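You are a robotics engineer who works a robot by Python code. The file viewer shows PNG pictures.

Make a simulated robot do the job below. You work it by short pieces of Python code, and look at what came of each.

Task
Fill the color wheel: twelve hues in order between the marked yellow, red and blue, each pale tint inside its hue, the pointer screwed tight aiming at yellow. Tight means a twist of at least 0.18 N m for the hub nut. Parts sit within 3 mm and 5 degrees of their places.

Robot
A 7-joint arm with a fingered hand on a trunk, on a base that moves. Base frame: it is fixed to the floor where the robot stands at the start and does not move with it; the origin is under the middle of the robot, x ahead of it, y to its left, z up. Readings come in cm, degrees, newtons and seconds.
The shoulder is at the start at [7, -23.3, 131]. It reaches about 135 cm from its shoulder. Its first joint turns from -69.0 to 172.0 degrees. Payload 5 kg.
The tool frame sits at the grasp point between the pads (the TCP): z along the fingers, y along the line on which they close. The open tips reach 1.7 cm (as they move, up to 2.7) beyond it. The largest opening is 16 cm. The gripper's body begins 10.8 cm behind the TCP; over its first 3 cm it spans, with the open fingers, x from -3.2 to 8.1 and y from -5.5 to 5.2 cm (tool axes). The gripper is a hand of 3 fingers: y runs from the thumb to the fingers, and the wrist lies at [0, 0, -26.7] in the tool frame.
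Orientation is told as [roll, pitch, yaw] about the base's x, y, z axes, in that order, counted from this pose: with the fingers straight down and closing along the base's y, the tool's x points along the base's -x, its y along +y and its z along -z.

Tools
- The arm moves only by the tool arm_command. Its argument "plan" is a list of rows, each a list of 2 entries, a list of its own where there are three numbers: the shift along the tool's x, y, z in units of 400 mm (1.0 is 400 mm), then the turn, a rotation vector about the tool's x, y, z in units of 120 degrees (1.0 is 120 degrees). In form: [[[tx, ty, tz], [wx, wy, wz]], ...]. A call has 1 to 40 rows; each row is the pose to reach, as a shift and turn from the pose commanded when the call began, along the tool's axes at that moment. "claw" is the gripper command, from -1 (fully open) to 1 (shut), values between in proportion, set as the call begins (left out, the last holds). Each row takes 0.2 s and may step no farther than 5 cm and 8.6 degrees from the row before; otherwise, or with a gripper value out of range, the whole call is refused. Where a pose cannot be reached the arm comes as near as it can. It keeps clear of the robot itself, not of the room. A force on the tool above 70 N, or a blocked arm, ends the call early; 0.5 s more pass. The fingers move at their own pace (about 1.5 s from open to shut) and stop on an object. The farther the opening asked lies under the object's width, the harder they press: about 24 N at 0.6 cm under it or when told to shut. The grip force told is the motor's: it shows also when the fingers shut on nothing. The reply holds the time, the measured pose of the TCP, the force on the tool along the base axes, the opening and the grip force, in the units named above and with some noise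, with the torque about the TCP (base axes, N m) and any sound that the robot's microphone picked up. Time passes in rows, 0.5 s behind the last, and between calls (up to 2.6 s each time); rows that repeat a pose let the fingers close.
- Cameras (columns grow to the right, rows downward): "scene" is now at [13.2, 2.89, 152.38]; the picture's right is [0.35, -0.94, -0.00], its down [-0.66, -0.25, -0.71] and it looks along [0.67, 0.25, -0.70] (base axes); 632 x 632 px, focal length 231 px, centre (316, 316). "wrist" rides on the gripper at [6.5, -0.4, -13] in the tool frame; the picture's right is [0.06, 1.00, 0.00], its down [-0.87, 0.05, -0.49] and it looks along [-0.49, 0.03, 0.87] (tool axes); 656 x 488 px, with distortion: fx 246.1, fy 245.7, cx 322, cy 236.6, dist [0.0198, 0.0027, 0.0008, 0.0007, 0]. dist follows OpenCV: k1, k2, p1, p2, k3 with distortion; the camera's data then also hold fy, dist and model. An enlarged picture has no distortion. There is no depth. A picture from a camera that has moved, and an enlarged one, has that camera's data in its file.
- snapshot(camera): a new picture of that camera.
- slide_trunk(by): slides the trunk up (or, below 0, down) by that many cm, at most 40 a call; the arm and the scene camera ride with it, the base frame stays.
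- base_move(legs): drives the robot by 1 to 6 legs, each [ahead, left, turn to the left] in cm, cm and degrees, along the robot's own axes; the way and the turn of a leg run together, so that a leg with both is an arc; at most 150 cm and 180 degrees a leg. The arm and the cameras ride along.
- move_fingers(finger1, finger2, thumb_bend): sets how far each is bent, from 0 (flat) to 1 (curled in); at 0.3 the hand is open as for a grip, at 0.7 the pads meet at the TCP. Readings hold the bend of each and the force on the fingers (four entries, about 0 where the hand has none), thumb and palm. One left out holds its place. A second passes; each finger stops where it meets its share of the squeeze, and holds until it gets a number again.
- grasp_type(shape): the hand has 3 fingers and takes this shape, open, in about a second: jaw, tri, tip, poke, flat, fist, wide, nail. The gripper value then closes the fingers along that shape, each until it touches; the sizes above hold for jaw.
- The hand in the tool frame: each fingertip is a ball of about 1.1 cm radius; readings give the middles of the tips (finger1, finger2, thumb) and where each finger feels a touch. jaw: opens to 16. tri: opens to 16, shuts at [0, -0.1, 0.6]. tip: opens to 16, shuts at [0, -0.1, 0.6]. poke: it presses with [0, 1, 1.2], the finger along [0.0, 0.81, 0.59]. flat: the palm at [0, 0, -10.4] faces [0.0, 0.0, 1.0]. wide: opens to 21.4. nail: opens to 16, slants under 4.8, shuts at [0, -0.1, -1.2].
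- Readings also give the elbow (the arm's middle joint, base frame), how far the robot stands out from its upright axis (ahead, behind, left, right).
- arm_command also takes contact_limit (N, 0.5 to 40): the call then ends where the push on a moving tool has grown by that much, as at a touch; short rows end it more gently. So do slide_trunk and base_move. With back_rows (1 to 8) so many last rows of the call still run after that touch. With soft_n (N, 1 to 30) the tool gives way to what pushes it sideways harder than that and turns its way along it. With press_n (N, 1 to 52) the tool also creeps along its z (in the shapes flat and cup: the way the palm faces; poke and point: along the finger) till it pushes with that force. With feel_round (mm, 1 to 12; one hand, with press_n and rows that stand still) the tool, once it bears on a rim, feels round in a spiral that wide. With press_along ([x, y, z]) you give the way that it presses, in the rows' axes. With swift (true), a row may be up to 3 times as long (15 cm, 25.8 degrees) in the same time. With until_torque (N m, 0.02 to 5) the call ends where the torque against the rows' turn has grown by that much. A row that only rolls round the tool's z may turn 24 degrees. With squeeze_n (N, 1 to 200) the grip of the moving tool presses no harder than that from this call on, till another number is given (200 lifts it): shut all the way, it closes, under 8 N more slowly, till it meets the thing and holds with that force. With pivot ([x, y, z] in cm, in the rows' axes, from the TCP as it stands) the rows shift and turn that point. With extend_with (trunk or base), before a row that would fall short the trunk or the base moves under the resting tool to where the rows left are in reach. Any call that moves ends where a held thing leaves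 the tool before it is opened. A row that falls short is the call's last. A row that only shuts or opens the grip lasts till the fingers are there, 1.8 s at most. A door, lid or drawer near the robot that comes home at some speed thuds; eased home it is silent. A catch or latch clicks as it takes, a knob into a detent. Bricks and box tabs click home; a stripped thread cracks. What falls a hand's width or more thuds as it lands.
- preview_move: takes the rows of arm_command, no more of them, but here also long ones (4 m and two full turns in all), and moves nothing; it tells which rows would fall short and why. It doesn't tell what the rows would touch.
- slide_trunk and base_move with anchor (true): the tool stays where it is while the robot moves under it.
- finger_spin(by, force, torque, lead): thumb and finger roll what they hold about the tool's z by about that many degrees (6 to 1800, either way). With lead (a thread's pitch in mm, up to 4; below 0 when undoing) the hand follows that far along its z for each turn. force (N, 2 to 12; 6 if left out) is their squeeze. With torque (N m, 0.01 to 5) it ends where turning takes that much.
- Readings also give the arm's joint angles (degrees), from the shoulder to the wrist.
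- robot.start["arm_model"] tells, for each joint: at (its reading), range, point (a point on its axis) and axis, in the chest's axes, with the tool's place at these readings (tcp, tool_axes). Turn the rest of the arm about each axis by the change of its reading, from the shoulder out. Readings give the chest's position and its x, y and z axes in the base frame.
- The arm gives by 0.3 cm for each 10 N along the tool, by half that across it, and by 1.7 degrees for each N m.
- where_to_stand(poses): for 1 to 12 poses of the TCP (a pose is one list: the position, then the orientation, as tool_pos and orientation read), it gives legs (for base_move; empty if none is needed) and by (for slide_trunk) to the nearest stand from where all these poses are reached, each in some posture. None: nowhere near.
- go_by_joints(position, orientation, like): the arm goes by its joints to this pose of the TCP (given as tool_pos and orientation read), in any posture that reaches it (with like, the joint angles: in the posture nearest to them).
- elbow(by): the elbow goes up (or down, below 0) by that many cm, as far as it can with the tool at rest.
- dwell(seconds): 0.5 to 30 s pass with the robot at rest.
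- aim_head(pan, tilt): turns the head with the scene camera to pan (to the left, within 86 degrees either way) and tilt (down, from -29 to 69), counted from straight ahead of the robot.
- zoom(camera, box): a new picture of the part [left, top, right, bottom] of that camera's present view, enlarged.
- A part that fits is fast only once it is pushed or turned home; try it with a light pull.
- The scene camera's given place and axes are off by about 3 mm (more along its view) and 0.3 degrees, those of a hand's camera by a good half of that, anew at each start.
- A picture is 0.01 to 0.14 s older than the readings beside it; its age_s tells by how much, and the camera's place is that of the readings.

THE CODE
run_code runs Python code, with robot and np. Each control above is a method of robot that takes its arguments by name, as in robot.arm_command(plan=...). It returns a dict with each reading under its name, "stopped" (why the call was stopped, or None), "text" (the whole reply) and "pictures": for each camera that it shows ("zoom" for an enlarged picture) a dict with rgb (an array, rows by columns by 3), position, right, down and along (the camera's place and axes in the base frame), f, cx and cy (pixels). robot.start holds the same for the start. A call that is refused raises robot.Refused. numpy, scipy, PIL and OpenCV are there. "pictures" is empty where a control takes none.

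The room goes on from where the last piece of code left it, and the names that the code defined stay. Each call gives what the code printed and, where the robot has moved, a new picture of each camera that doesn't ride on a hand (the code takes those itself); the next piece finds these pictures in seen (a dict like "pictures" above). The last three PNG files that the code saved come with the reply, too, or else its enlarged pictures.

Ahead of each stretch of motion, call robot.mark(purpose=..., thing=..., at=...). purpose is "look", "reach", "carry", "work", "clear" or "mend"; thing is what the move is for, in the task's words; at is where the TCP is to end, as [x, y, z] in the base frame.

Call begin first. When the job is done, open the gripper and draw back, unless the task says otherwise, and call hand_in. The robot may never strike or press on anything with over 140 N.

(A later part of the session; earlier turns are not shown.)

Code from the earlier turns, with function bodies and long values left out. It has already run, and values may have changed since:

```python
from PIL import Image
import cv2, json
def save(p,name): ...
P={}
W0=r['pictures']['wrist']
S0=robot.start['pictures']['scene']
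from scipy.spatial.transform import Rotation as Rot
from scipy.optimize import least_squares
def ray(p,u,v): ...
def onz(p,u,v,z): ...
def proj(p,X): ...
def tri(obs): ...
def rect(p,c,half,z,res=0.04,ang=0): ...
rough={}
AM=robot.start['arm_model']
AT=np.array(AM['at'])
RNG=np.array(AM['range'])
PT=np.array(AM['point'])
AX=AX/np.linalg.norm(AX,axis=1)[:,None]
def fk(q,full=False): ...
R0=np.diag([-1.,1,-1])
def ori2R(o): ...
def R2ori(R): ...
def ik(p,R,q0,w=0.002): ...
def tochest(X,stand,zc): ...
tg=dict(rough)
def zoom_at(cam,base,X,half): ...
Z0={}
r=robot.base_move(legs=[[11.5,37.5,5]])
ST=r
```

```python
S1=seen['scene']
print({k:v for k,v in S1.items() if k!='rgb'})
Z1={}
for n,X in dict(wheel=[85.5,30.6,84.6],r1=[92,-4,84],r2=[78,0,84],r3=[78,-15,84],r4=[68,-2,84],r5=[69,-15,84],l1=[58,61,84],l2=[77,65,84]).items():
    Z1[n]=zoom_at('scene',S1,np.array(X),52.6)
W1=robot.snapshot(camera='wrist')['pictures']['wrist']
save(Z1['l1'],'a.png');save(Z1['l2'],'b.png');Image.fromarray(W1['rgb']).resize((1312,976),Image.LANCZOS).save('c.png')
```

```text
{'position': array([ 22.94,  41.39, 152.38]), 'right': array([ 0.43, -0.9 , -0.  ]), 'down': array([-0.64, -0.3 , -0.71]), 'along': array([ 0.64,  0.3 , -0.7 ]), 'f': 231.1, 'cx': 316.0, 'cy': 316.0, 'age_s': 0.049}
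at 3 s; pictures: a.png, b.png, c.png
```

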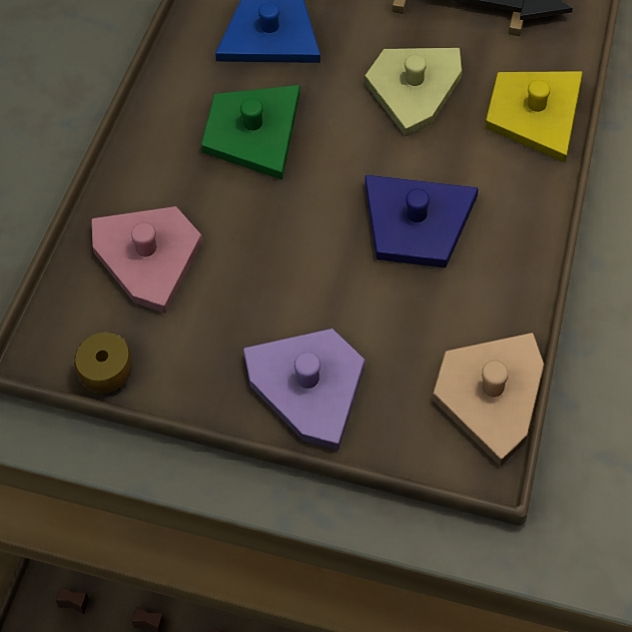

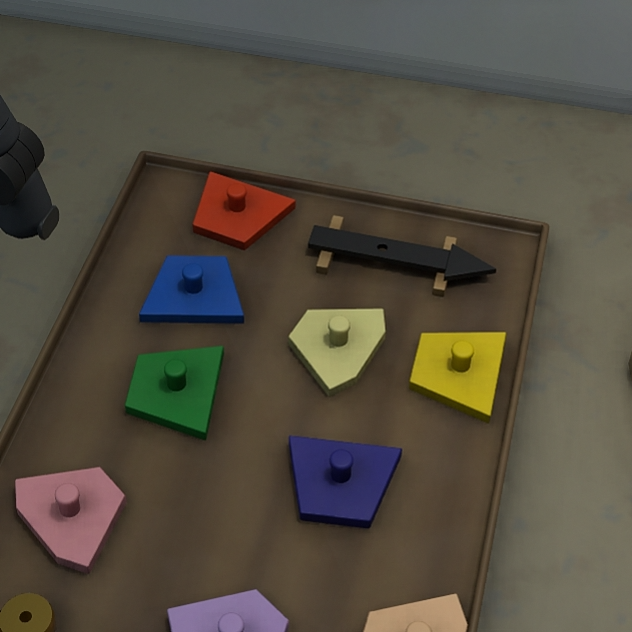

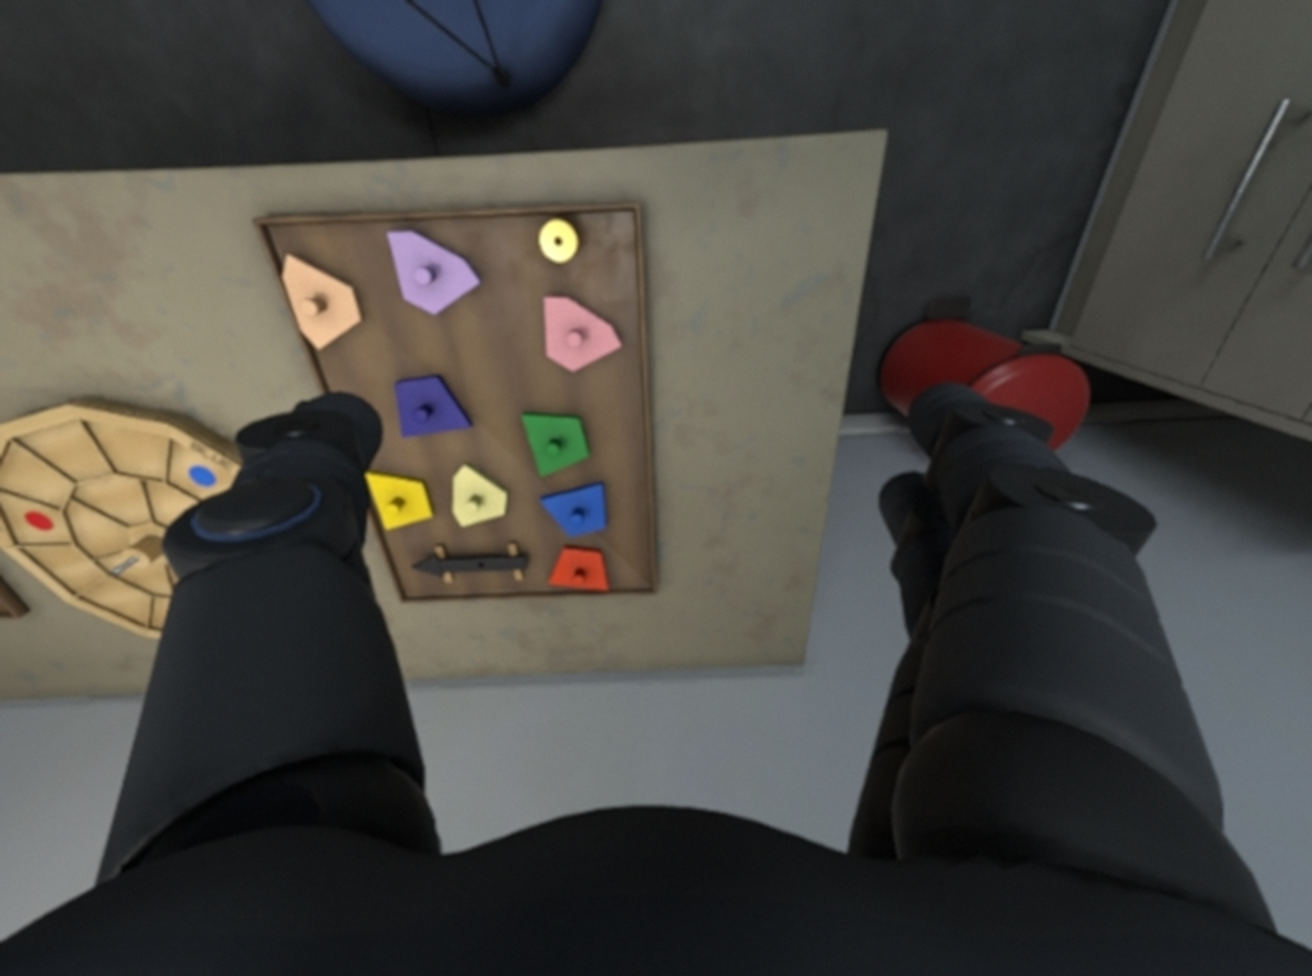

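```python
Zw1={}
for n,X in dict(a=[57,54,84],b=[56,70,84],c=[71,59,84],d=[72,71,84],e=[82,67,84]).items():
    Zw1[n]=zoom_at('wrist',W1,np.array(X),54.7)
HUES=['yellow','yellow_orange','orange','red_orange','red','red_violet','violet','blue_violet','blue','blue_green','green','yellow_green']
TINTS=['pale_yellow','peach','pink','lavender','light_blue','pale_green']
SH=dict(hue=np.array([2.4,3.3,2.65,2.0]),tint=np.array([2.3,1.95,1.5,3.6,2.7,1.25]))
def poly(kind,s=None):
    s=SH[kind] if s is None else s
    if kind=='hue': return np.array([[s[0],-s[1]],[s[0],s[1]],[-s[2],s[3]],[-s[2],-s[3]]])
    return np.array([[s[0],-s[1]],[s[0],s[1]],[s[2],s[3]],[-s[4],s[5]],[-s[4],-s[5]],[s[2],-s[3]]])
def kind(n): return 'hue' if n in HUES else 'tint'
def rot2(a): c,s=np.cos(np.radians(a)),np.sin(np.radians(a));return np.array([[c,-s],[s,c]])
def best_pic(D,X):
    b=None
    for k,p in D.items():
        u,v=proj(p,X)[0];H,W=p['rgb'].shape[:2];m=min(u,W-u,v,H-v)
        if b is None or m>b[0]: b=(m,k)
    return D[b[1]]
from scipy.signal import fftconvolve
def init_piece(p,X,kd,z=84.1):
    res=0.06;half=6.5
    im=rect(p,X[:2],half,z,res).astype(float);n=im.shape[0]
    ring=[im[int(n/2+1.3/res*np.cos(t)),int(n/2+1.3/res*np.sin(t))] for t in np.linspace(0,6.28,24)]
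    col=np.median(ring,0)
    m=(np.linalg.norm(im-col,axis=2)<0.22*np.linalg.norm(col)).astype(float)*2-1
    best=None
    for a in range(0,360,2):
        V=poly(kd)@rot2(a).T
        t=np.zeros((161,161),np.uint8)
        cv2.fillPoly(t,[np.round(np.stack([80-V[:,1]/res,80-V[:,0]/res],1)*16).astype(np.int32)],1,shift=4)
        sc=cv2.matchTemplate(m.astype(np.float32),t.astype(np.float32),cv2.TM_CCORR)
        _,mx,_,loc=cv2.minMaxLoc(sc)
        if best is None or mx>best[0]: best=(mx,a,loc,t.sum())
    mx,a,loc,ar=best
    return np.array([X[0]-(loc[1]+80-n/2+.5)*res,X[1]-(loc[0]+80-n/2+.5)*res,a]),mx/ar,col
PC={};COL={}
for n in HUES+TINTS:
    p=best_pic(Z1,rough[n])
    PC[n],sc,COL[n]=init_piece(p,rough[n],kind(n))
    print(n,PC[n],round(sc,2),COL[n])
def draw(p,polys,scale=1.5):
    im=cv2.resize(p['rgb'],None,fx=scale,fy=scale,interpolation=cv2.INTER_CUBIC).copy()
    for X in polys:
        uv=proj(p,X)*scale-0.5
        if np.abs(uv).max()<1e4: cv2.polylines(im,[np.round(uv*16).astype(np.int32)],True,(255,255,255),1,cv2.LINE_AA,shift=4)
    return im
def pw(n,pose,z): 
    V=poly(kind(n))@rot2(pose[2]).T+pose[:2];return np.c_[V,np.full(len(V),z)]
Image.fromarray(draw(Z1['l2'],[pw(n,PC[n],84.1) for n in PC])).save('a.png')
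Image.fromarray(draw(Z0['r1'],[pw(n,PC[n],84.1) for n in PC])).save('b.png')
Image.fromarray(draw(Zw1['a'],[pw(n,PC[n],84.1) for n in PC])).save('c.png')
```

```text
yellow [ 77.1   55.24 280.  ] 0.85 [176.  157.   26.5]
yellow_orange [ 83.53 -15.1  292.  ] 0.8 [123.  84.  10.]
orange [74.49 -0.19 14.  ] 0.83 [143.5  70.   18. ]
red_orange [83.73 74.18  0.  ] 0.83 [139.  45.  24.]
red [ 95.61 -14.44 120.  ] 0.76 [92.  15.5 19. ]
red_violet [ 84.82  -5.61 130.  ] 0.79 [84.5 23.  58. ]
violet [66.51 -1.06 90.  ] 0.82 [55.  29.5 80. ]
blue_violet [66.35 58.58 18.  ] 0.84 [47.  46.5 98. ]
blue [ 75.83  73.38 204.  ] 0.83 [ 26.5  59.5 119.5]
blue_green [94.44 -4.12 72.  ] 0.79 [16. 76. 81.]
green [ 68.21  70.58 288.  ] 0.84 [30.5 91.5 41. ]
yellow_green [ 92.94   5.68 264.  ] 0.81 [ 86.  118.5  21. ]
pale_yellow [ 75.8   63.07 266.  ] 0.83 [163.  162.  105.5]
peach [ 58.19  50.75 278.  ] 0.87 [169. 139. 107.]
pink [ 57.85  71.67 156.  ] 0.83 [153. 105. 110.]
lavender [ 54.6   59.64 160.  ] 0.86 [126.5 109.5 146.5]
light_blue [ 82.1    3.08 106.  ] 0.81 [ 96.  124.5 154. ]
pale_green [ 70.38 -16.43  32.  ] 0.8 [ 76.  112.   83.5]
at 3 s; pictures: a.png, b.png, c.png
```

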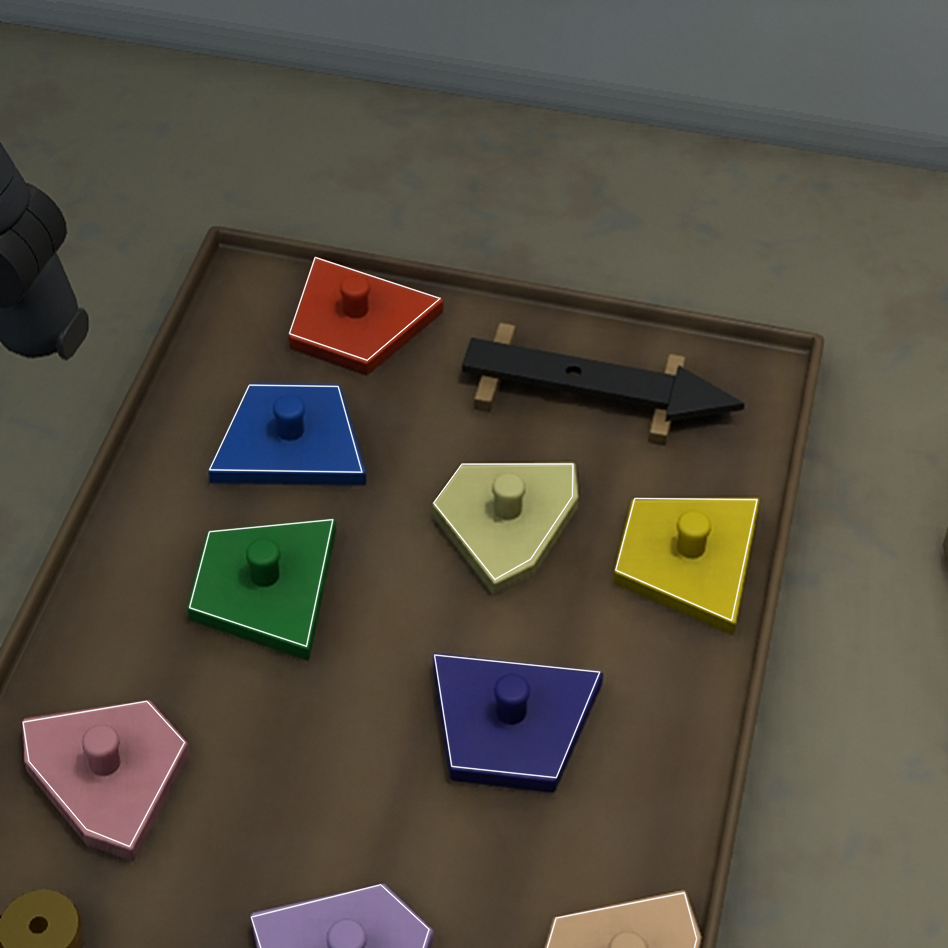

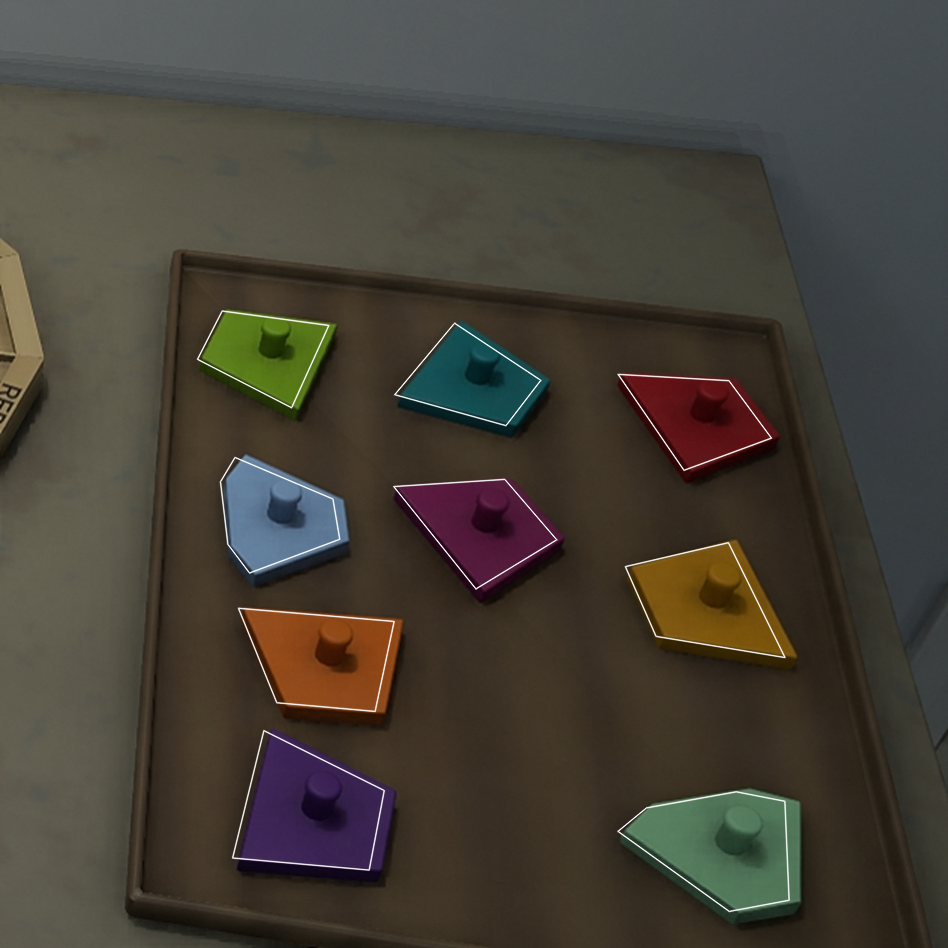

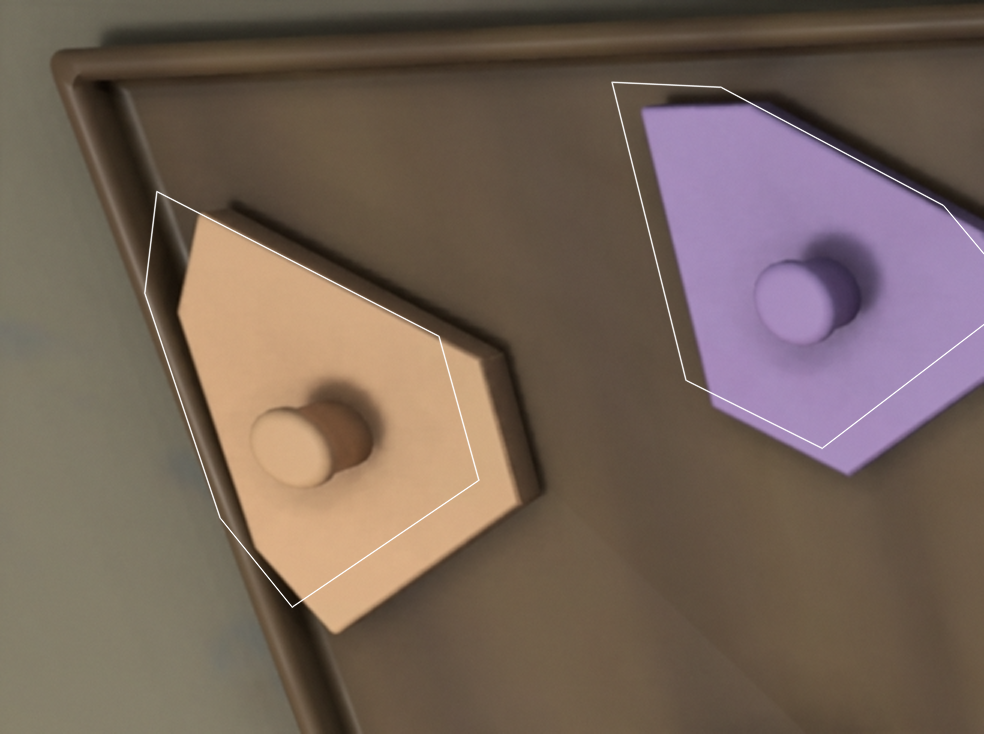

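```python
from scipy.ndimage import map_coordinates, gaussian_filter1d
def samp(img,uv):
    sh=uv.shape[:-1]
    m=uv.reshape(-1,1,2).astype(np.float32)-0.5
    out=np.stack([map_coordinates(img[...,c].astype(np.float32),[m[:,0,1],m[:,0,0]],order=1,mode='nearest') for c in range(3)],-1)
    return out.reshape(*sh,3)
def edge_search(p,A,B,inside,w,n=12,mode='first',col=None,lo=0.12,hi=0.88,minstep=3.0):
    # returns image points on the edge near the segment A-B; inside: 3D point on the inner side
    H,W=p['rgb'].shape[:2]
    t=np.linspace(lo,hi,n)[:,None]
    uv=proj(p,A+(B-A)*t);a,b=proj(p,[A,B]);tv=(b-a)/np.linalg.norm(b-a);nv=np.array([-tv[1],tv[0]])
    if (proj(p,inside)[0]-a)@nv>0: nv=-nv
    s=np.arange(-w-3,w+3.01,0.25)
    G=uv[:,None,None,:]+s[None,:,None,None]*nv+np.array([-1.5,-.5,.5,1.5])[None,None,:,None]*tv
    ok=(G[...,0].min((1,2))>1)&(G[...,0].max((1,2))<W-1)&(G[...,1].min((1,2))>1)&(G[...,1].max((1,2))<H-1)
    pr=samp(p['rgb'],G).mean(2)
    g=np.linalg.norm(gaussian_filter1d(pr,4,axis=1,order=1),axis=2)*4
    out=[]
    for i in range(n):
        if not ok[i]: continue
        gi=g[i];idx=[j for j in range(12,len(s)-12) if gi[j]>=gi[j-1] and gi[j]>gi[j+1] and gi[j]>minstep]
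        if not idx: continue
        mx=max(gi[j] for j in idx)
        if mode=='first': idx=[j for j in idx if gi[j]>0.33*mx];j=idx[0]
        elif mode=='max': j=max(idx,key=lambda j:gi[j])
        else: idx=[j for j in idx if gi[j]>0.33*mx];j=min(idx,key=lambda j:abs(s[j]))
        if col is not None:
            ci=pr[i,max(j-14,0)]
            if ci@col/np.linalg.norm(ci)/np.linalg.norm(col)<0.985 or np.linalg.norm(ci)<0.6*np.linalg.norm(col): continue
        d=0.5*(gi[j-1]-gi[j+1])/(gi[j-1]-2*gi[j]+gi[j+1])
        out.append(uv[i]+(s[j]+d*0.25)*nv)
    return np.array(out).reshape(-1,2)
def linedist(p,A,B,uv):
    a,b=proj(p,[A,B]);t=(b-a)/np.linalg.norm(b-a)
    return (uv-a)@np.array([-t[1],t[0]])
def topcol(p,pose,z):
    ring=np.array([[pose[0]+1.5*np.cos(t),pose[1]+1.5*np.sin(t),z] for t in np.linspace(0,6.28,24)])
    return np.median(samp(p['rgb'],proj(p,ring)),0)
def fit_piece(p,n,pose,z,ws=(0.45,0.2,0.1),col=None):
    pose=np.array(pose,float)
    pxcm=p['f']/np.dot(np.r_[pose[:2],z]-p['position'],p['along'])
    for w in ws:
        c=topcol(p,pose,z) if col is None else col
        V=pw(n,pose,z);K=len(V);cen=np.r_[pose[:2],z]
        E=[(k,edge_search(p,V[k],V[(k+1)%K],cen,max(2,w*pxcm),n=int(4+2.5*np.linalg.norm(V[k]-V[(k+1)%K])),col=c)) for k in range(K)]
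        E=[(k,e) for k,e in E if len(e)]
        if sum(len(e) for k,e in E)<10: return None
        def f(x):
            V=pw(n,x,z);return np.concatenate([linedist(p,V[k],V[(k+1)%K],e) for k,e in E])
        s=least_squares(f,pose,loss='soft_l1',f_scale=0.5);pose=s.x
    return pose,E,np.median(abs(s.fun)),len(s.fun)
Zw0={k:P[k] for k in ['wleft','wptr']}
OBS=[]
for tag,D,cam in [('s0',Z0,'scene'),('s1',Z1,'scene'),('w0',Zw0,'wrist'),('w1',Zw1,'wrist')]:
    for n in PC:
        X=np.r_[PC[n][:2],84.1];p=best_pic(D,X);u,v=proj(p,X)[0];H,W=p['rgb'].shape[:2]
        if min(u,v,W-u,H-v)<35: continue
        ip,sc,col=init_piece(p,X,kind(n))
        if sc<0.7 or abs((ip[2]-PC[n][2]+180)%360-180)>10: print('skip',tag,n,sc);continue
        o=fit_piece(p,n,ip,84.1)
        if o is None: continue
        print(tag,n,o[0],round(o[2],2),o[3])
        OBS.append(dict(tag=tag,cam=cam,n=n,p=p,E=o[1]))
```

```text
skip s0 yellow -0.14992067689053412
s0 yellow_orange [ 83.7  -15.44 293.8 ] 0.95 68
s0 orange [74.53 -0.55 14.81] 0.63 67
s0 red_orange [83.76 73.93  0.21] 0.66 68
s0 red [ 95.74 -14.73 121.35] 0.88 67
s0 red_violet [ 84.9   -5.88 131.86] 0.89 67
s0 violet [66.64 -1.41 90.1 ] 0.93 67
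s0 blue_violet [66.38 58.33 17.62] 0.61 68
skip s0 blue 0.48523428271426694
s0 blue_green [94.62 -4.48 73.11] 0.97 68
s0 green [ 68.3   70.34 288.03] 0.84 67
s0 yellow_green [ 93.05   5.39 263.54] 0.89 68
s0 pale_yellow [ 75.69  62.64 264.56] 0.23 51
s0 peach [ 58.15  50.33 276.43] 0.27 48
s0 pink [ 57.76  71.32 157.13] 0.2 47
s0 lavender [ 54.52  59.25 160.78] 0.21 45
s0 light_blue [ 82.03   2.85 106.05] 0.26 48
s0 pale_green [ 70.73 -16.88  29.17] 0.39 50
s1 yellow [ 77.05  55.18 281.45] 0.99 68
s1 yellow_orange [ 83.49 -15.02 293.22] 0.39 48
s1 orange [74.33 -0.25 14.7 ] 0.3 48
s1 red_orange [83.58 74.1   0.1 ] 0.65 68
s1 red [ 95.61 -14.51 121.81] 0.48 62
s1 red_violet [ 84.81  -5.66 131.97] 0.31 58
s1 violet [66.48 -1.02 89.83] 0.57 54
s1 blue_violet [66.29 58.55 17.41] 0.72 67
s1 blue [ 75.89  73.35 204.33] 0.83 68
s1 blue_green [94.42 -4.1  72.54] 0.67 53
s1 green [ 68.17  70.56 287.96] 0.95 67
s1 yellow_green [ 92.88   5.62 263.86] 0.91 60
s1 pale_yellow [ 75.57  62.85 264.64] 0.26 48
s1 peach [ 58.03  50.58 276.48] 0.29 45
s1 pink [ 57.65  71.54 156.98] 0.31 46
s1 lavender [ 54.41  59.5  160.91] 0.31 44
s1 light_blue [ 81.86   3.14 105.76] 0.26 48
s1 pale_green [ 70.6  -16.53  29.16] 0.53 43
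w0 yellow [ 76.89  54.85 281.18] 1.22 67
skip w0 red_orange 0.9989532905926992
w0 blue_violet [66.26 58.2  17.73] 0.65 67
skip w0 blue 0.9756129539792842
skip w0 green 0.6914119359534207
w0 pale_yellow [ 75.43  62.47 265.12] 0.36 47
w0 peach [ 58.15  50.38 276.58] 0.63 64
skip w0 pink 0.4589769023664447
skip w0 lavender 0.5633622528801024
w1 yellow [ 77.13  55.8  281.18] 1.3 68
w1 red_orange [83.53 74.46  0.01] 0.98 67
w1 blue_violet [66.54 59.11 17.36] 1.1 68
w1 blue [ 75.87  73.69 204.32] 0.96 68
w1 green [ 68.31  70.94 288.18] 0.66 67
w1 pale_yellow [ 75.67  63.4  264.91] 0.44 50
w1 peach [ 58.64  51.33 279.3 ] 0.87 52
w1 pink [ 58.02  71.95 156.63] 1.08 61
w1 lavender [ 54.87  60.07 160.23] 0.99 41
at 3 s; pictures: none, as the robot has not moved
```

```python
WS=np.array([13.4,8.0,0.1,7.8,2.45])  # hue outer, hue inner, half wall, tint outer, tint inner
def pocket(kd,ws=None):
    Ro,Ri,t,Ro2,Rh=WS if ws is None else ws
    if kd=='hue':
        h=lambda r:r*np.tan(np.pi/12)-t/np.cos(np.pi/12)
        return np.array([[Ro,-h(Ro)],[Ro,h(Ro)],[Ri,h(Ri)],[Ri,-h(Ri)]])
    c,s=np.cos(np.pi/6),np.sin(np.pi/6)
    m=np.array([Ro2*c+t*s,Ro2*s-t*c]);h=Rh*np.tan(np.pi/6)-t/c;w=Ro2*np.tan(np.pi/12)
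    return np.array([[Ro2,-w],[Ro2,w],m,[Rh,h],[Rh,-h],m*[1,-1]])
SLOT={n:-30*i for i,n in enumerate(HUES)};SLOT.update({n:-60*i for i,n in enumerate(TINTS)})
def pocketw(n,wp,ws=None):
    V=pocket(kind(n),ws)@rot2(wp[2]+SLOT[n]).T+wp[:2];return np.c_[V,np.full(len(V),wp[3])]
def wheel_edges(p,wp,w,names=None,both=False):
    E=[]
    for n in (names or SLOT):
        V=pocketw(n,wp);K=len(V);cen=V.mean(0)
        if np.dot(cen-p['position'],p['along'])<3: continue
        pxcm=p['f']/np.dot(cen-p['position'],p['along'])
        for k in range(K):
            A,B=V[k],V[(k+1)%K];L=np.linalg.norm(A-B)
            d=(B-A)/L;nin=np.array([-d[1],d[0],0]);nin*=np.sign(nin@(cen-A))
            view=p['position']-(A+B)/2;vis=nin@view/view[2]
            if vis<0.25 and not (both and vis<-0.05): continue
            # search from the wall's top towards the pocket
            e=edge_search(p,A,B,(A+B)/2-nin,max(1.5,w*pxcm),n=int(2+1.2*L),mode='near',lo=0.18,hi=0.82)
            if len(e): E.append(((n,k),e))
    return E
def wheel_res(p,wp,E,ws=None):
    cache={}
    out=[]
    for (n,k),e in E:
        if n not in cache: cache[n]=proj(p,pocketw(n,wp,ws))
        uv=cache[n];a,b=uv[k],uv[(k+1)%len(uv)];t=(b-a)/np.linalg.norm(b-a)
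        out.append((e-a)@np.array([-t[1],t[0]]))
    return np.concatenate(out)
for nm,p in [('s0',Z0['wheel']),('s1',Z1['wheel']),('w0',P['wwheel'])]:
    pts=[]
    print(nm)
WPs={}
def dots(p,z):
    im=p['rgb'].astype(float);R,G,B=im[...,0],im[...,1],im[...,2]
    ms=dict(yellow=(B<0.3*R)&(G>0.75*R)&(R>120),red=(G<0.4*R)&(R>80)&(B>0.8*G),blue=(B>1.5*G)&(B>90)&(R<70))
    o={}
    for k,m in ms.items():
        nl,lab,st,ce=cv2.connectedComponentsWithStats(m.astype(np.uint8))
        c=[(np.linalg.norm(onz(p,*(ce[i]+.5),z)[:2]-np.array([85.5,30.6])),i) for i in range(1,nl) if st[i,4]>100]
        o[k]=onz(p,*(ce[min(c)[1]]+.5),z)
    return o
for nm,p in [('s0',Z0['wheel']),('s1',Z1['wheel']),('w0',P['wwheel'])]:
    d=dots(p,84.1);c=sum(d.values())/3
    a=np.mean([(np.degrees(np.arctan2(*(d[k]-c)[[1,0]]))-SLOT[k]+180)%360-180 for k in d])
    print(nm,c,a,[np.linalg.norm(d[k]-c).round(2) for k in d])
    WPs[nm]=np.array([c[0],c[1],a,84.6])
Image.fromarray(draw(Z1['wheel'],[pocketw(n,WPs['s1']) for n in SLOT],2)).save('a.png')
Image.fromarray(draw(P['wwheel'],[pocketw(n,WPs['w0']) for n in SLOT],2)).save('b.png')
```

```text
s0
s1
w0
s0 [85.73 30.58 84.1 ] 24.11695435952339 [np.float64(10.86), np.float64(10.82), np.float64(10.84)]
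s1 [85.5  30.56 84.1 ] 24.10640176252529 [np.float64(10.83), np.float64(10.81), np.float64(10.83)]
w0 [85.37 30.57 84.1 ] 24.126007174628267 [np.float64(10.77), np.float64(10.74), np.float64(10.76)]
at 3 s; pictures: a.png, b.png
```

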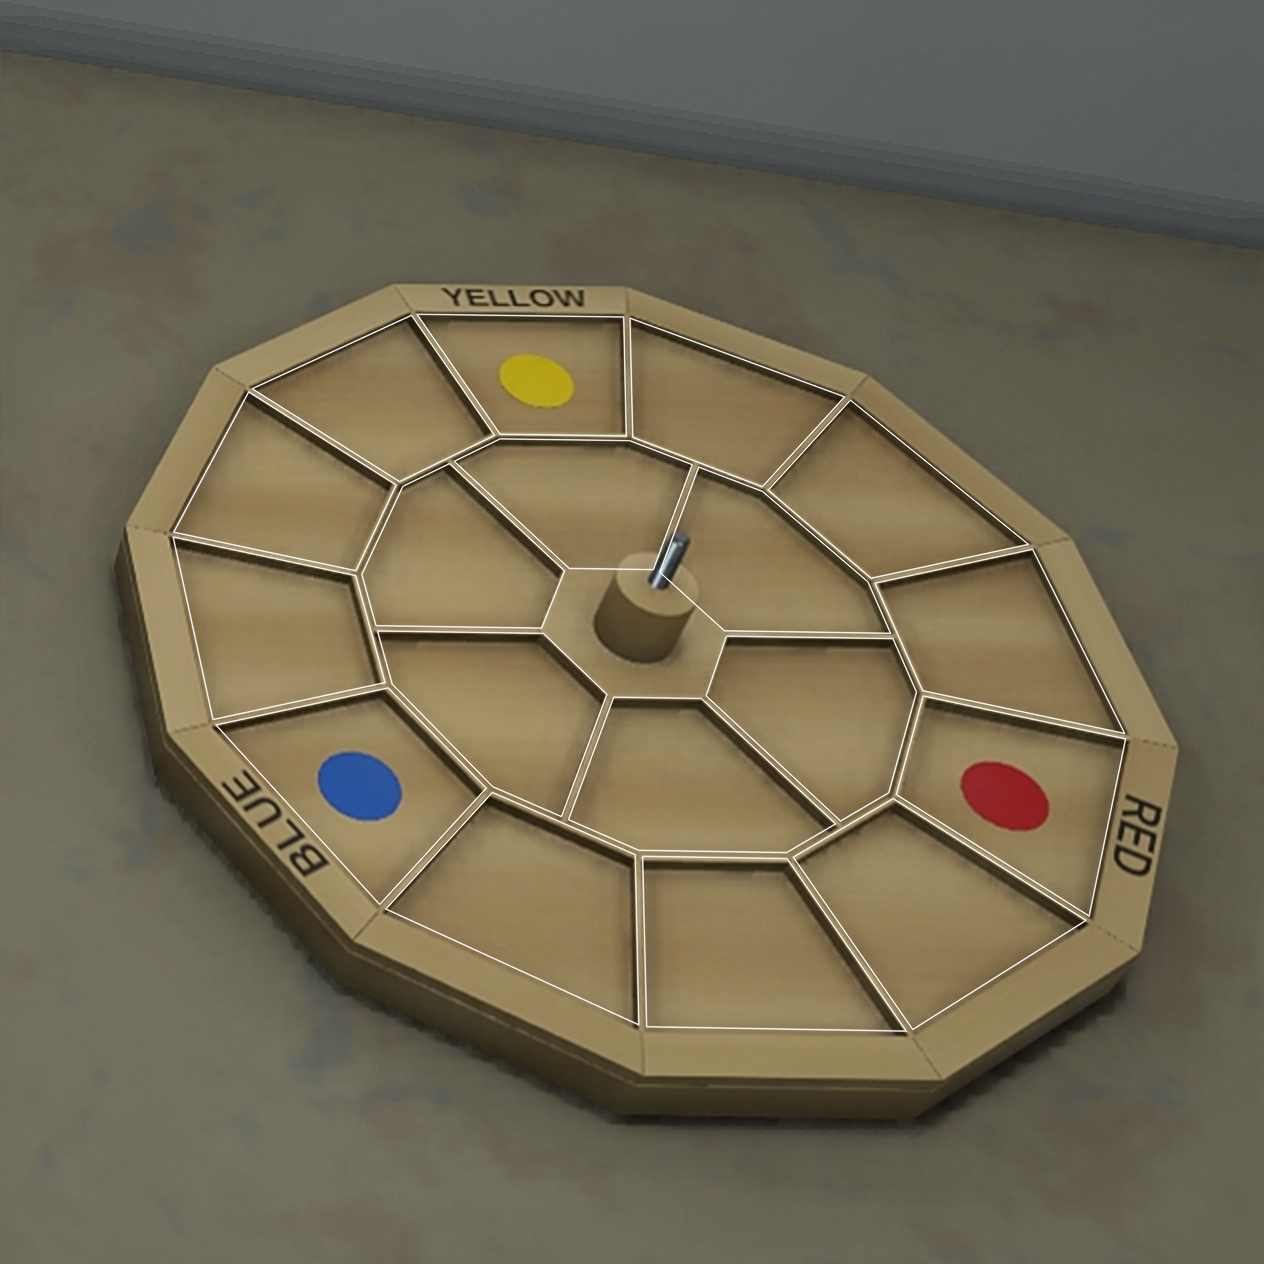

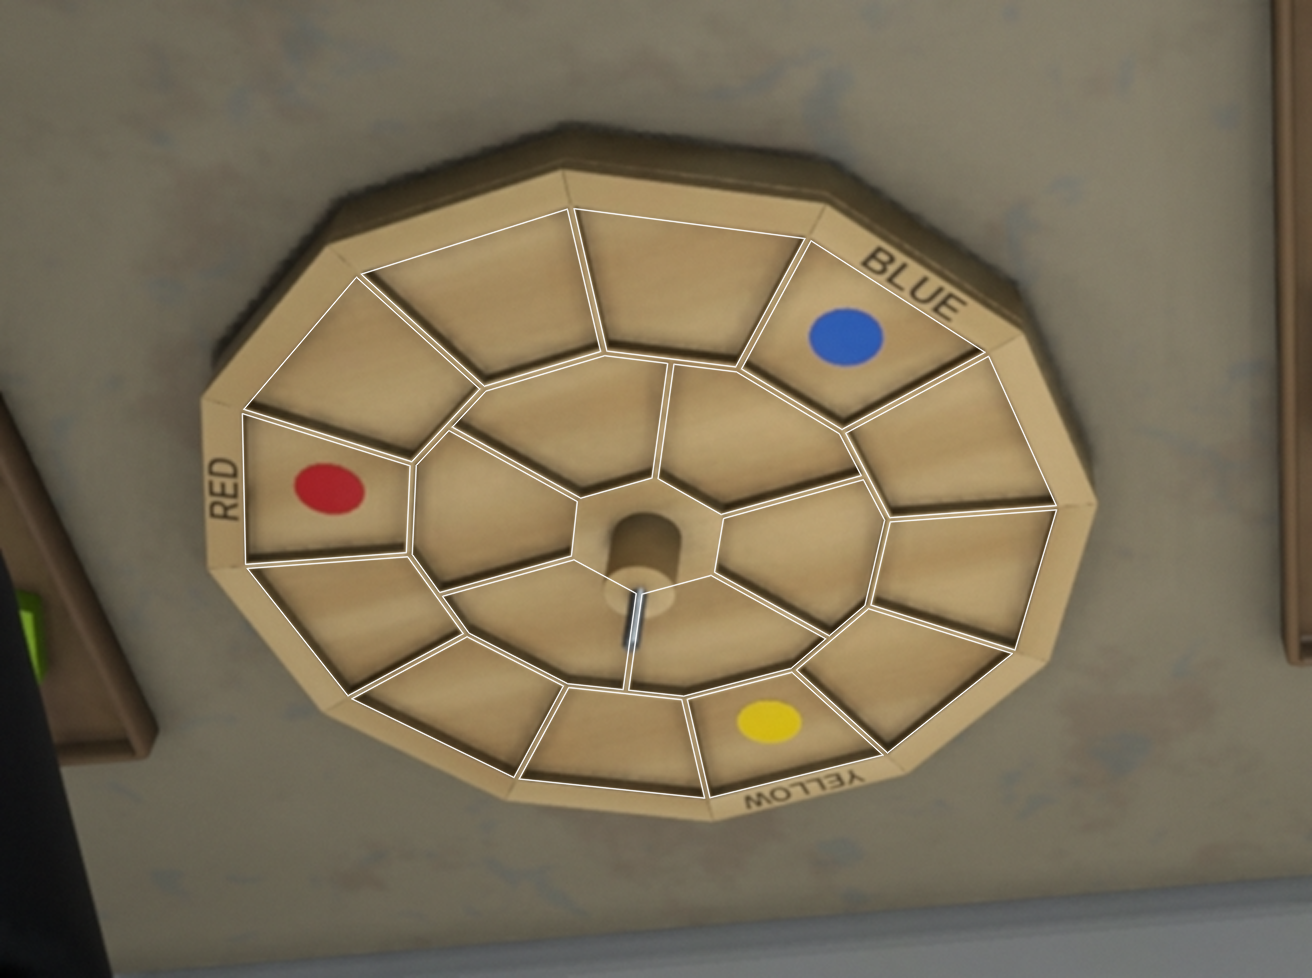

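```python
def corr(p,e):
    # camera error e: shift (cm) and turn (deg) in the camera's own axes
    M=np.stack([p['right'],p['down'],p['along']],1)
    U,_,Vt=np.linalg.svd(M);M=U@Vt
    M2=M@Rot.from_rotvec(np.radians(e[3:6])).as_matrix()
    q=dict(p);q['position']=np.array(p['position'])+M@e[:3];q['right'],q['down'],q['along']=M2.T
    return q
def fit_wheel(p,wp,ws=(0.25,0.12,0.08),free=(0,1,2),names=None):
    wp=np.array(wp,float);free=list(free)
    for w in ws:
        E=wheel_edges(p,wp,w,names)
        def f(x):
            a=wp.copy();a[free]=x;return wheel_res(p,a,E)
        s=least_squares(f,wp[free],loss='soft_l1',f_scale=0.4);wp[free]=s.x
    return wp,E,np.median(abs(s.fun)),len(s.fun)
WOBS=[]
for nm,cam,p in [('s0','scene',Z0['wheel']),('s1','scene',Z1['wheel']),('w0','wrist',P['wwheel'])]:
    o=fit_wheel(p,WPs[nm]);print(nm,o[0],o[2:]);WOBS.append(dict(tag=nm,cam=cam,p=p,E=o[1]))
CE=dict(scene=np.zeros(6),wrist=np.zeros(6));WP=np.array([85.5,30.56,24.1,84.6]);ZT=84.0
def bundle(OBS,WOBS,sig=dict(scene=(0.03,0.02),wrist=(0.03,0.03)),verbose=True):
    global WP,WS,ZT
    tags=sorted({(o['tag'],o['cam']) for o in OBS+WOBS});names=sorted({o['n'] for o in OBS})
    blocks=dict(cs=CE['scene'],cw=CE['wrist'],wp=WP,ws=WS,zt=[ZT],hue=SH['hue'][1:],tint=SH['tint'][1:])
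    for t,c in tags: blocks['t'+t]=np.zeros(6)
    for n in names: blocks['p'+n]=PC[n]
    sl={};i=0
    for k,v in blocks.items(): sl[k]=slice(i,i+len(v));i+=len(v)
    x0=np.concatenate([np.array(v,float) for v in blocks.values()])
    def parts(x):
        R=[]
        sh=dict(hue=np.r_[SH['hue'][0],x[sl['hue']]],tint=np.r_[SH['tint'][0],x[sl['tint']]])
        cam=lambda o:corr(o['p'],x[sl['cs' if o['cam']=='scene' else 'cw']]+x[sl['t'+o['tag']]])
        for o in OBS:
            p=cam(o);po=x[sl['p'+o['n']]];kd=kind(o['n'])
            V=poly(kd,sh[kd])@rot2(po[2]).T+po[:2];uv=proj(p,np.c_[V,np.full(len(V),x[sl['zt']][0])]);r=[]
            for k,e in o['E']:
                a,b=uv[k],uv[(k+1)%len(uv)];t=(b-a)/np.linalg.norm(b-a);r.append((e-a)@np.array([-t[1],t[0]]))
            R.append((np.concatenate(r),['cs' if o['cam']=='scene' else 'cw','t'+o['tag'],'p'+o['n'],'zt',kd]))
        for o in WOBS:
            R.append((wheel_res(cam(o),x[sl['wp']],o['E'],x[sl['ws']]),['cs' if o['cam']=='scene' else 'cw','t'+o['tag'],'wp','ws']))
        R=[(np.sign(r)*np.sqrt(2*(np.sqrt(1+(r/0.4)**2)-1))*0.4,b) for r,b in R]
        R.append((x[sl['cs']]/np.array([.3,.3,.5,.3,.3,.3]),['cs']));R.append((x[sl['cw']]/np.array([.17,.17,.28,.17,.17,.17]),['cw']))
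        for t,c in tags: R.append((x[sl['t'+t]]/np.repeat(sig[c],3),['t'+t]))
        R.append(((x[sl['ws']]-WS)/0.3,['ws']))
        return R
    R=parts(x0);from scipy.sparse import lil_matrix
    from scipy.optimize._numdiff import approx_derivative, group_columns
    Sp=lil_matrix((sum(len(r) for r,b in R),len(x0)));i=0
    for r,b in R:
        for k in b: Sp[i:i+len(r),sl[k]]=1
        i+=len(r)
    Sp=Sp.tocsr();gr=group_columns(Sp)
    f=lambda x:np.concatenate([r for r,b in parts(x)])
    jac=lambda x:approx_derivative(f,x,method='2-point',abs_step=1e-5,sparsity=(Sp,gr)).toarray()
    s=least_squares(f,x0,jac=jac,max_nfev=25);x=s.x
    sd=np.sqrt(np.diag(np.linalg.pinv(s.jac.T@s.jac)))
    CE['scene']=x[sl['cs']];CE['wrist']=x[sl['cw']];WP=x[sl['wp']];WS=x[sl['ws']];ZT=x[sl['zt']][0]
    SH['hue'][1:]=x[sl['hue']];SH['tint'][1:]=x[sl['tint']]
    for n in names: PC[n]=x[sl['p'+n]]
    if verbose:
        for k in blocks:
            if k[0]!='p': print(k,np.array2string(x[sl[k]],precision=3),'+-',np.array2string(sd[sl[k]],precision=3))
        print('median res',np.median(abs(s.fun)))
    return {k:x[sl[k]] for k in blocks}
import time;t0=time.time()
B=bundle(OBS,WOBS);print(time.time()-t0)
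```

```text
s0 [85.7  30.58 24.12 84.6 ] (np.float64(0.41485626971634687), 270)
s1 [85.5  30.57 24.05 84.6 ] (np.float64(0.6398474162324153), 224)
w0 [85.31 30.58 24.14 84.6 ] (np.float64(0.3597353513455253), 276)
cs [ 0.083  0.01   0.261 -0.197 -0.079 -0.013] +- [0.153 0.161 0.232 0.031 0.04  0.041]
cw [ 0.032 -0.002 -0.081  0.193  0.015  0.068] +- [0.15  0.149 0.241 0.04  0.044 0.049]
wp [85.589 30.6   24.161 84.085] +- [0.206 0.17  0.058 0.231]
ws [13.548  8.073  0.084  7.935  2.452] +- [0.02  0.017 0.01  0.016 0.018]
zt [83.186] +- [0.229]
hue [3.43  2.87  2.017] +- [0.006 0.007 0.005]
tint [2.093 1.331 3.784 2.974 1.273] +- [0.016 0.009 0.01  0.008 0.008]
ts0 [-0.004  0.033 -0.025 -0.009  0.001  0.001] +- [0.028 0.027 0.027 0.016 0.016 0.015]
ts1 [ 0.004 -0.033  0.025  0.008 -0.002 -0.001] +- [0.027 0.026 0.027 0.016 0.016 0.015]
tw0 [ 0.009  0.028  0.034 -0.003  0.021 -0.055] +- [0.028 0.027 0.026 0.026 0.027 0.025]
tw1 [-0.008 -0.028 -0.035  0.009 -0.02   0.057] +- [0.028 0.027 0.026 0.026 0.027 0.025]
median res 0.09827224656971555
8.317471742630005
at 3 s; pictures: none, as the robot has not moved
```

```python
def C(p,cam): return corr(p,CE[cam])
def circ(c,r,z,n=48): t=np.linspace(0,2*np.pi,n,endpoint=False);return np.c_[c[0]+r*np.cos(t),c[1]+r*np.sin(t),np.full(n,z)]
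def cropdraw(p,X,half,polys,scale):
    u,v=proj(p,X)[0];u0=int(max(0,u-half));v0=int(max(0,v-half))
    q=dict(p);q['rgb']=np.clip(255*(p['rgb'][v0:v0+2*half,u0:u0+2*half]/255.)**0.75,0,255).astype(np.uint8);q['cx']=p['cx']-u0;q['cy']=p['cy']-v0
    return draw(q,polys,scale)
ims=[]
for n,p,h,s in [('peach',corr(Zw1['a'],CE['wrist']+B['tw1']),160,2),('yellow',corr(P['wptr'],CE['wrist']+B['tw0']),106,3.02),('blue_violet',corr(Z1['l1'],CE['scene']+B['ts1']),64,5),('orange',corr(Z0['r2'],CE['scene']+B['ts0']),64,5)]:
    c=PC[n]
    im=cropdraw(p,np.r_[c[:2],ZT+0.3],h,[pw(n,c,ZT),pw(n,c,ZT-0.8),circ(c,0.6,ZT),circ(c,0.6,ZT+1.8)],s)
    o=np.zeros((640,640,3),np.uint8);o[:im.shape[0],:im.shape[1]]=im[:640,:640];ims.append(o)
Image.fromarray(np.vstack([np.hstack(ims[:2]),np.hstack(ims[2:])])).save('a.png')
for n in PC: print(n,PC[n])
```

```text
yellow [ 77.5   55.22 280.91]
yellow_orange [ 84.15 -15.66 293.1 ]
orange [75.04 -0.51 15.05]
red_orange [84.16 74.38 -0.14]
red [ 96.16 -14.71 121.1 ]
red_violet [ 85.25  -5.83 131.52]
violet [66.97 -1.35 89.99]
blue_violet [66.78 58.76 17.34]
blue [ 76.15  73.57 204.31]
blue_green [95.07 -4.39 72.58]
green [ 68.56  70.73 288.08]
yellow_green [ 93.46   5.36 263.82]
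pale_yellow [ 76.12  63.02 266.34]
peach [ 58.51  50.67 278.16]
pink [ 57.97  71.98 155.27]
lavender [ 54.71  59.84 159.12]
light_blue [ 82.56   2.93 104.26]
pale_green [ 71.04 -16.87  30.89]
at 3 s; pictures: a.png
```

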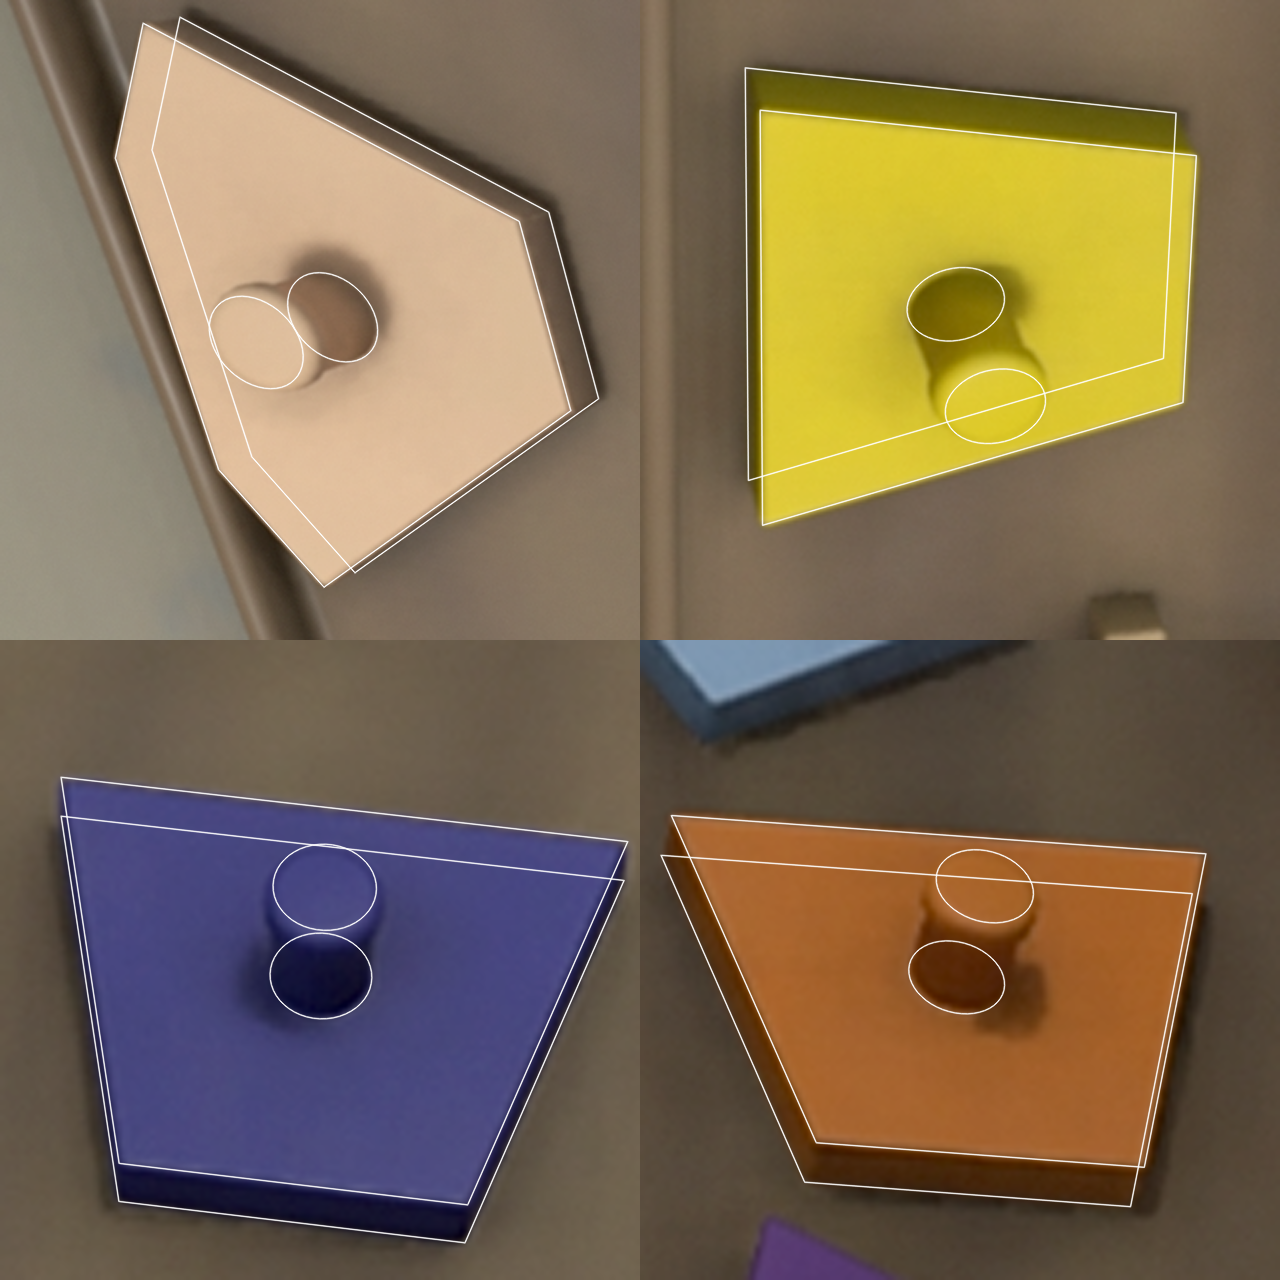

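```python
from scipy.spatial.transform import Slerp
from scipy.interpolate import splprep, splev
LAST=[ST]
def note(r): LAST[0]=r;return r
def cur():
    r=LAST[0];return np.array(r['tool_pos'],float),ori2R(r['orientation'])
YAW=[4.7]
def curyaw():
    y=LAST[0]['orientation'][2];YAW[0]=YAW[0]+(y-YAW[0]+180)%360-180;return YAW[0]
def rows_to_plan(poses,p0=None,R0_=None):
    if p0 is None: p0,R0_=cur()
    plan=[];prev=np.zeros(3)
    for p,R in poses:
        t=R0_.T@(p-p0);w=Rot.from_matrix(R0_.T@R).as_rotvec()
        a=np.linalg.norm(w)
        if a>1e-6:
            w2=w*(a-2*np.pi)/a
            if np.linalg.norm(w2-prev)<np.linalg.norm(w-prev): w=w2
        prev=w
        plan.append([[float(x) for x in t/40],[float(x) for x in np.degrees(w)/120]])
    return plan
def sstep(x): x=np.clip(x,0,1);return x*x*(3-2*x)
def ease(n,ramp=3):
    v=np.minimum(1,np.minimum((np.arange(n)+0.6)/ramp,(n-np.arange(n)-0.5)/ramp));return np.cumsum(v)/v.sum()
def arc(p1,yaw1,zc=None,up=0.0,down=0.0,tilt=(0,0),vmax=4.4,wmax=8.0,ramp=3):
    # flowing path: rise 'up' cm, travel at height zc, sink 'down' cm; the hand turns on the way
    p0,_=cur();y0=curyaw();t0=np.array(LAST[0]['orientation'][:2],float);p1=np.array(p1,float)
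    u=np.linspace(0,1,2001);d=np.linalg.norm((p1-p0)[:2])
    if zc is None: zc=max(p0[2],p1[2])
    a=0.10 if up>0 else 0;b=0.10 if down>0 else 0
    h=sstep((u-a)/(1-a-b))
    z=p0[2]+(zc-p0[2])*np.sin(np.pi/2*np.clip(u/0.33,0,1))+(p1[2]-zc)*(1-np.sin(np.pi/2*np.clip((1-u)/0.33,0,1))) if zc>max(p0[2],p1[2]) else p0[2]+(p1[2]-p0[2])*sstep(u)
    X=np.c_[p0[:2]+h[:,None]*(p1-p0)[:2],z];Y=y0+(yaw1-y0)*h
    c=np.r_[0,np.cumsum(np.maximum(np.linalg.norm(np.diff(X,axis=0),axis=1)/vmax,abs(np.diff(Y))/wmax)+np.abs(np.diff(z))*0.15+1e-9)]
    n=2
    while np.max(np.diff(np.r_[0,ease(n,ramp)]))*c[-1]>1: n+=1
    ui=np.interp(ease(n,ramp)*c[-1],c,u)
    out=[]
    for x in ui:
        hh=np.interp(x,u,h)
        out.append((np.array([np.interp(x,u,X[:,i]) for i in range(3)]),ori2R([*(t0+(np.array(tilt)-t0)*hh),np.interp(x,u,Y)])))
    return out
def brief(r):
    print('t',r['time'],'pos',r['tool_pos'],'ori',r['orientation'],'F',r['contact_force'],'M',r['moment'],'gap',r['finger_gap'],'grip',r['grasp_force'],'ff',r['finger forces'],'q',r['joint angles'],'stop',r['stopped'])
    extra=[l for l in r['text'].split('\n') if l.split(':')[0] not in KEYS]
    if extra: print('   ',extra)
KEYS=set(ST.keys())
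def go(poses,yaw1=None,**kw):
    r=note(robot.arm_command(plan=rows_to_plan(poses),**kw))
    if yaw1 is not None: YAW[0]=yaw1
    curyaw();brief(r);return r
tgt=[*PC['yellow'][:2],ZT+7.0]
ps=arc(tgt,5,down=1);print(len(ps))
print(robot.preview_move(plan=rows_to_plan(ps))['text'])
robot.mark(purpose='reach',thing='yellow hue piece',at=[float(x) for x in tgt])
r=note(robot.grasp_type(shape='tip'));print(r['fingertips'])
r=go(arc(tgt,5,down=1),5,claw=0.62);print(r['fingertips'],r['bend'],r['pictures'].keys())
Wp=robot.snapshot(camera='wrist')['pictures']['wrist']
Image.fromarray(Wp['rgb']).resize((1312,976),Image.LANCZOS).save('a.png')
```

```text
16
every row is in reach
fingertips at the last pose, as now bent (base frame): [[75.1, 64.1, 89.6], [78.1, 64.4, 89.6], [78.1, 46.1, 89.7]]
[[1.46, 9.0, 0.59], [-1.54, 9.02, 0.63], [0.02, -9.21, 0.49]]
t 8.0 pos [77.45, 55.37, 90.32] ori [0.3, 0.1, 5.1] F [0.2, -0.8, -0.7] M [-0.04, 0.0, -0.03] gap 3.09 grip 0.0 ff [0.0, 0.1, 0.0, 0.0, 0.0, 0.0] q [114.6, 0.7, -128.5, 102.4, -48.0, 16.3, 98.9] stop None
    ["joints allow a turn about the tool's z of: [80.0, -280.0]"]
[[1.54, 2.48, 0.63], [-1.47, 2.46, 0.6], [0.02, -2.69, 0.56]] [0.63, 0.63, 0.62] dict_keys([])
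at 8 s; pictures: scene, a.png
```

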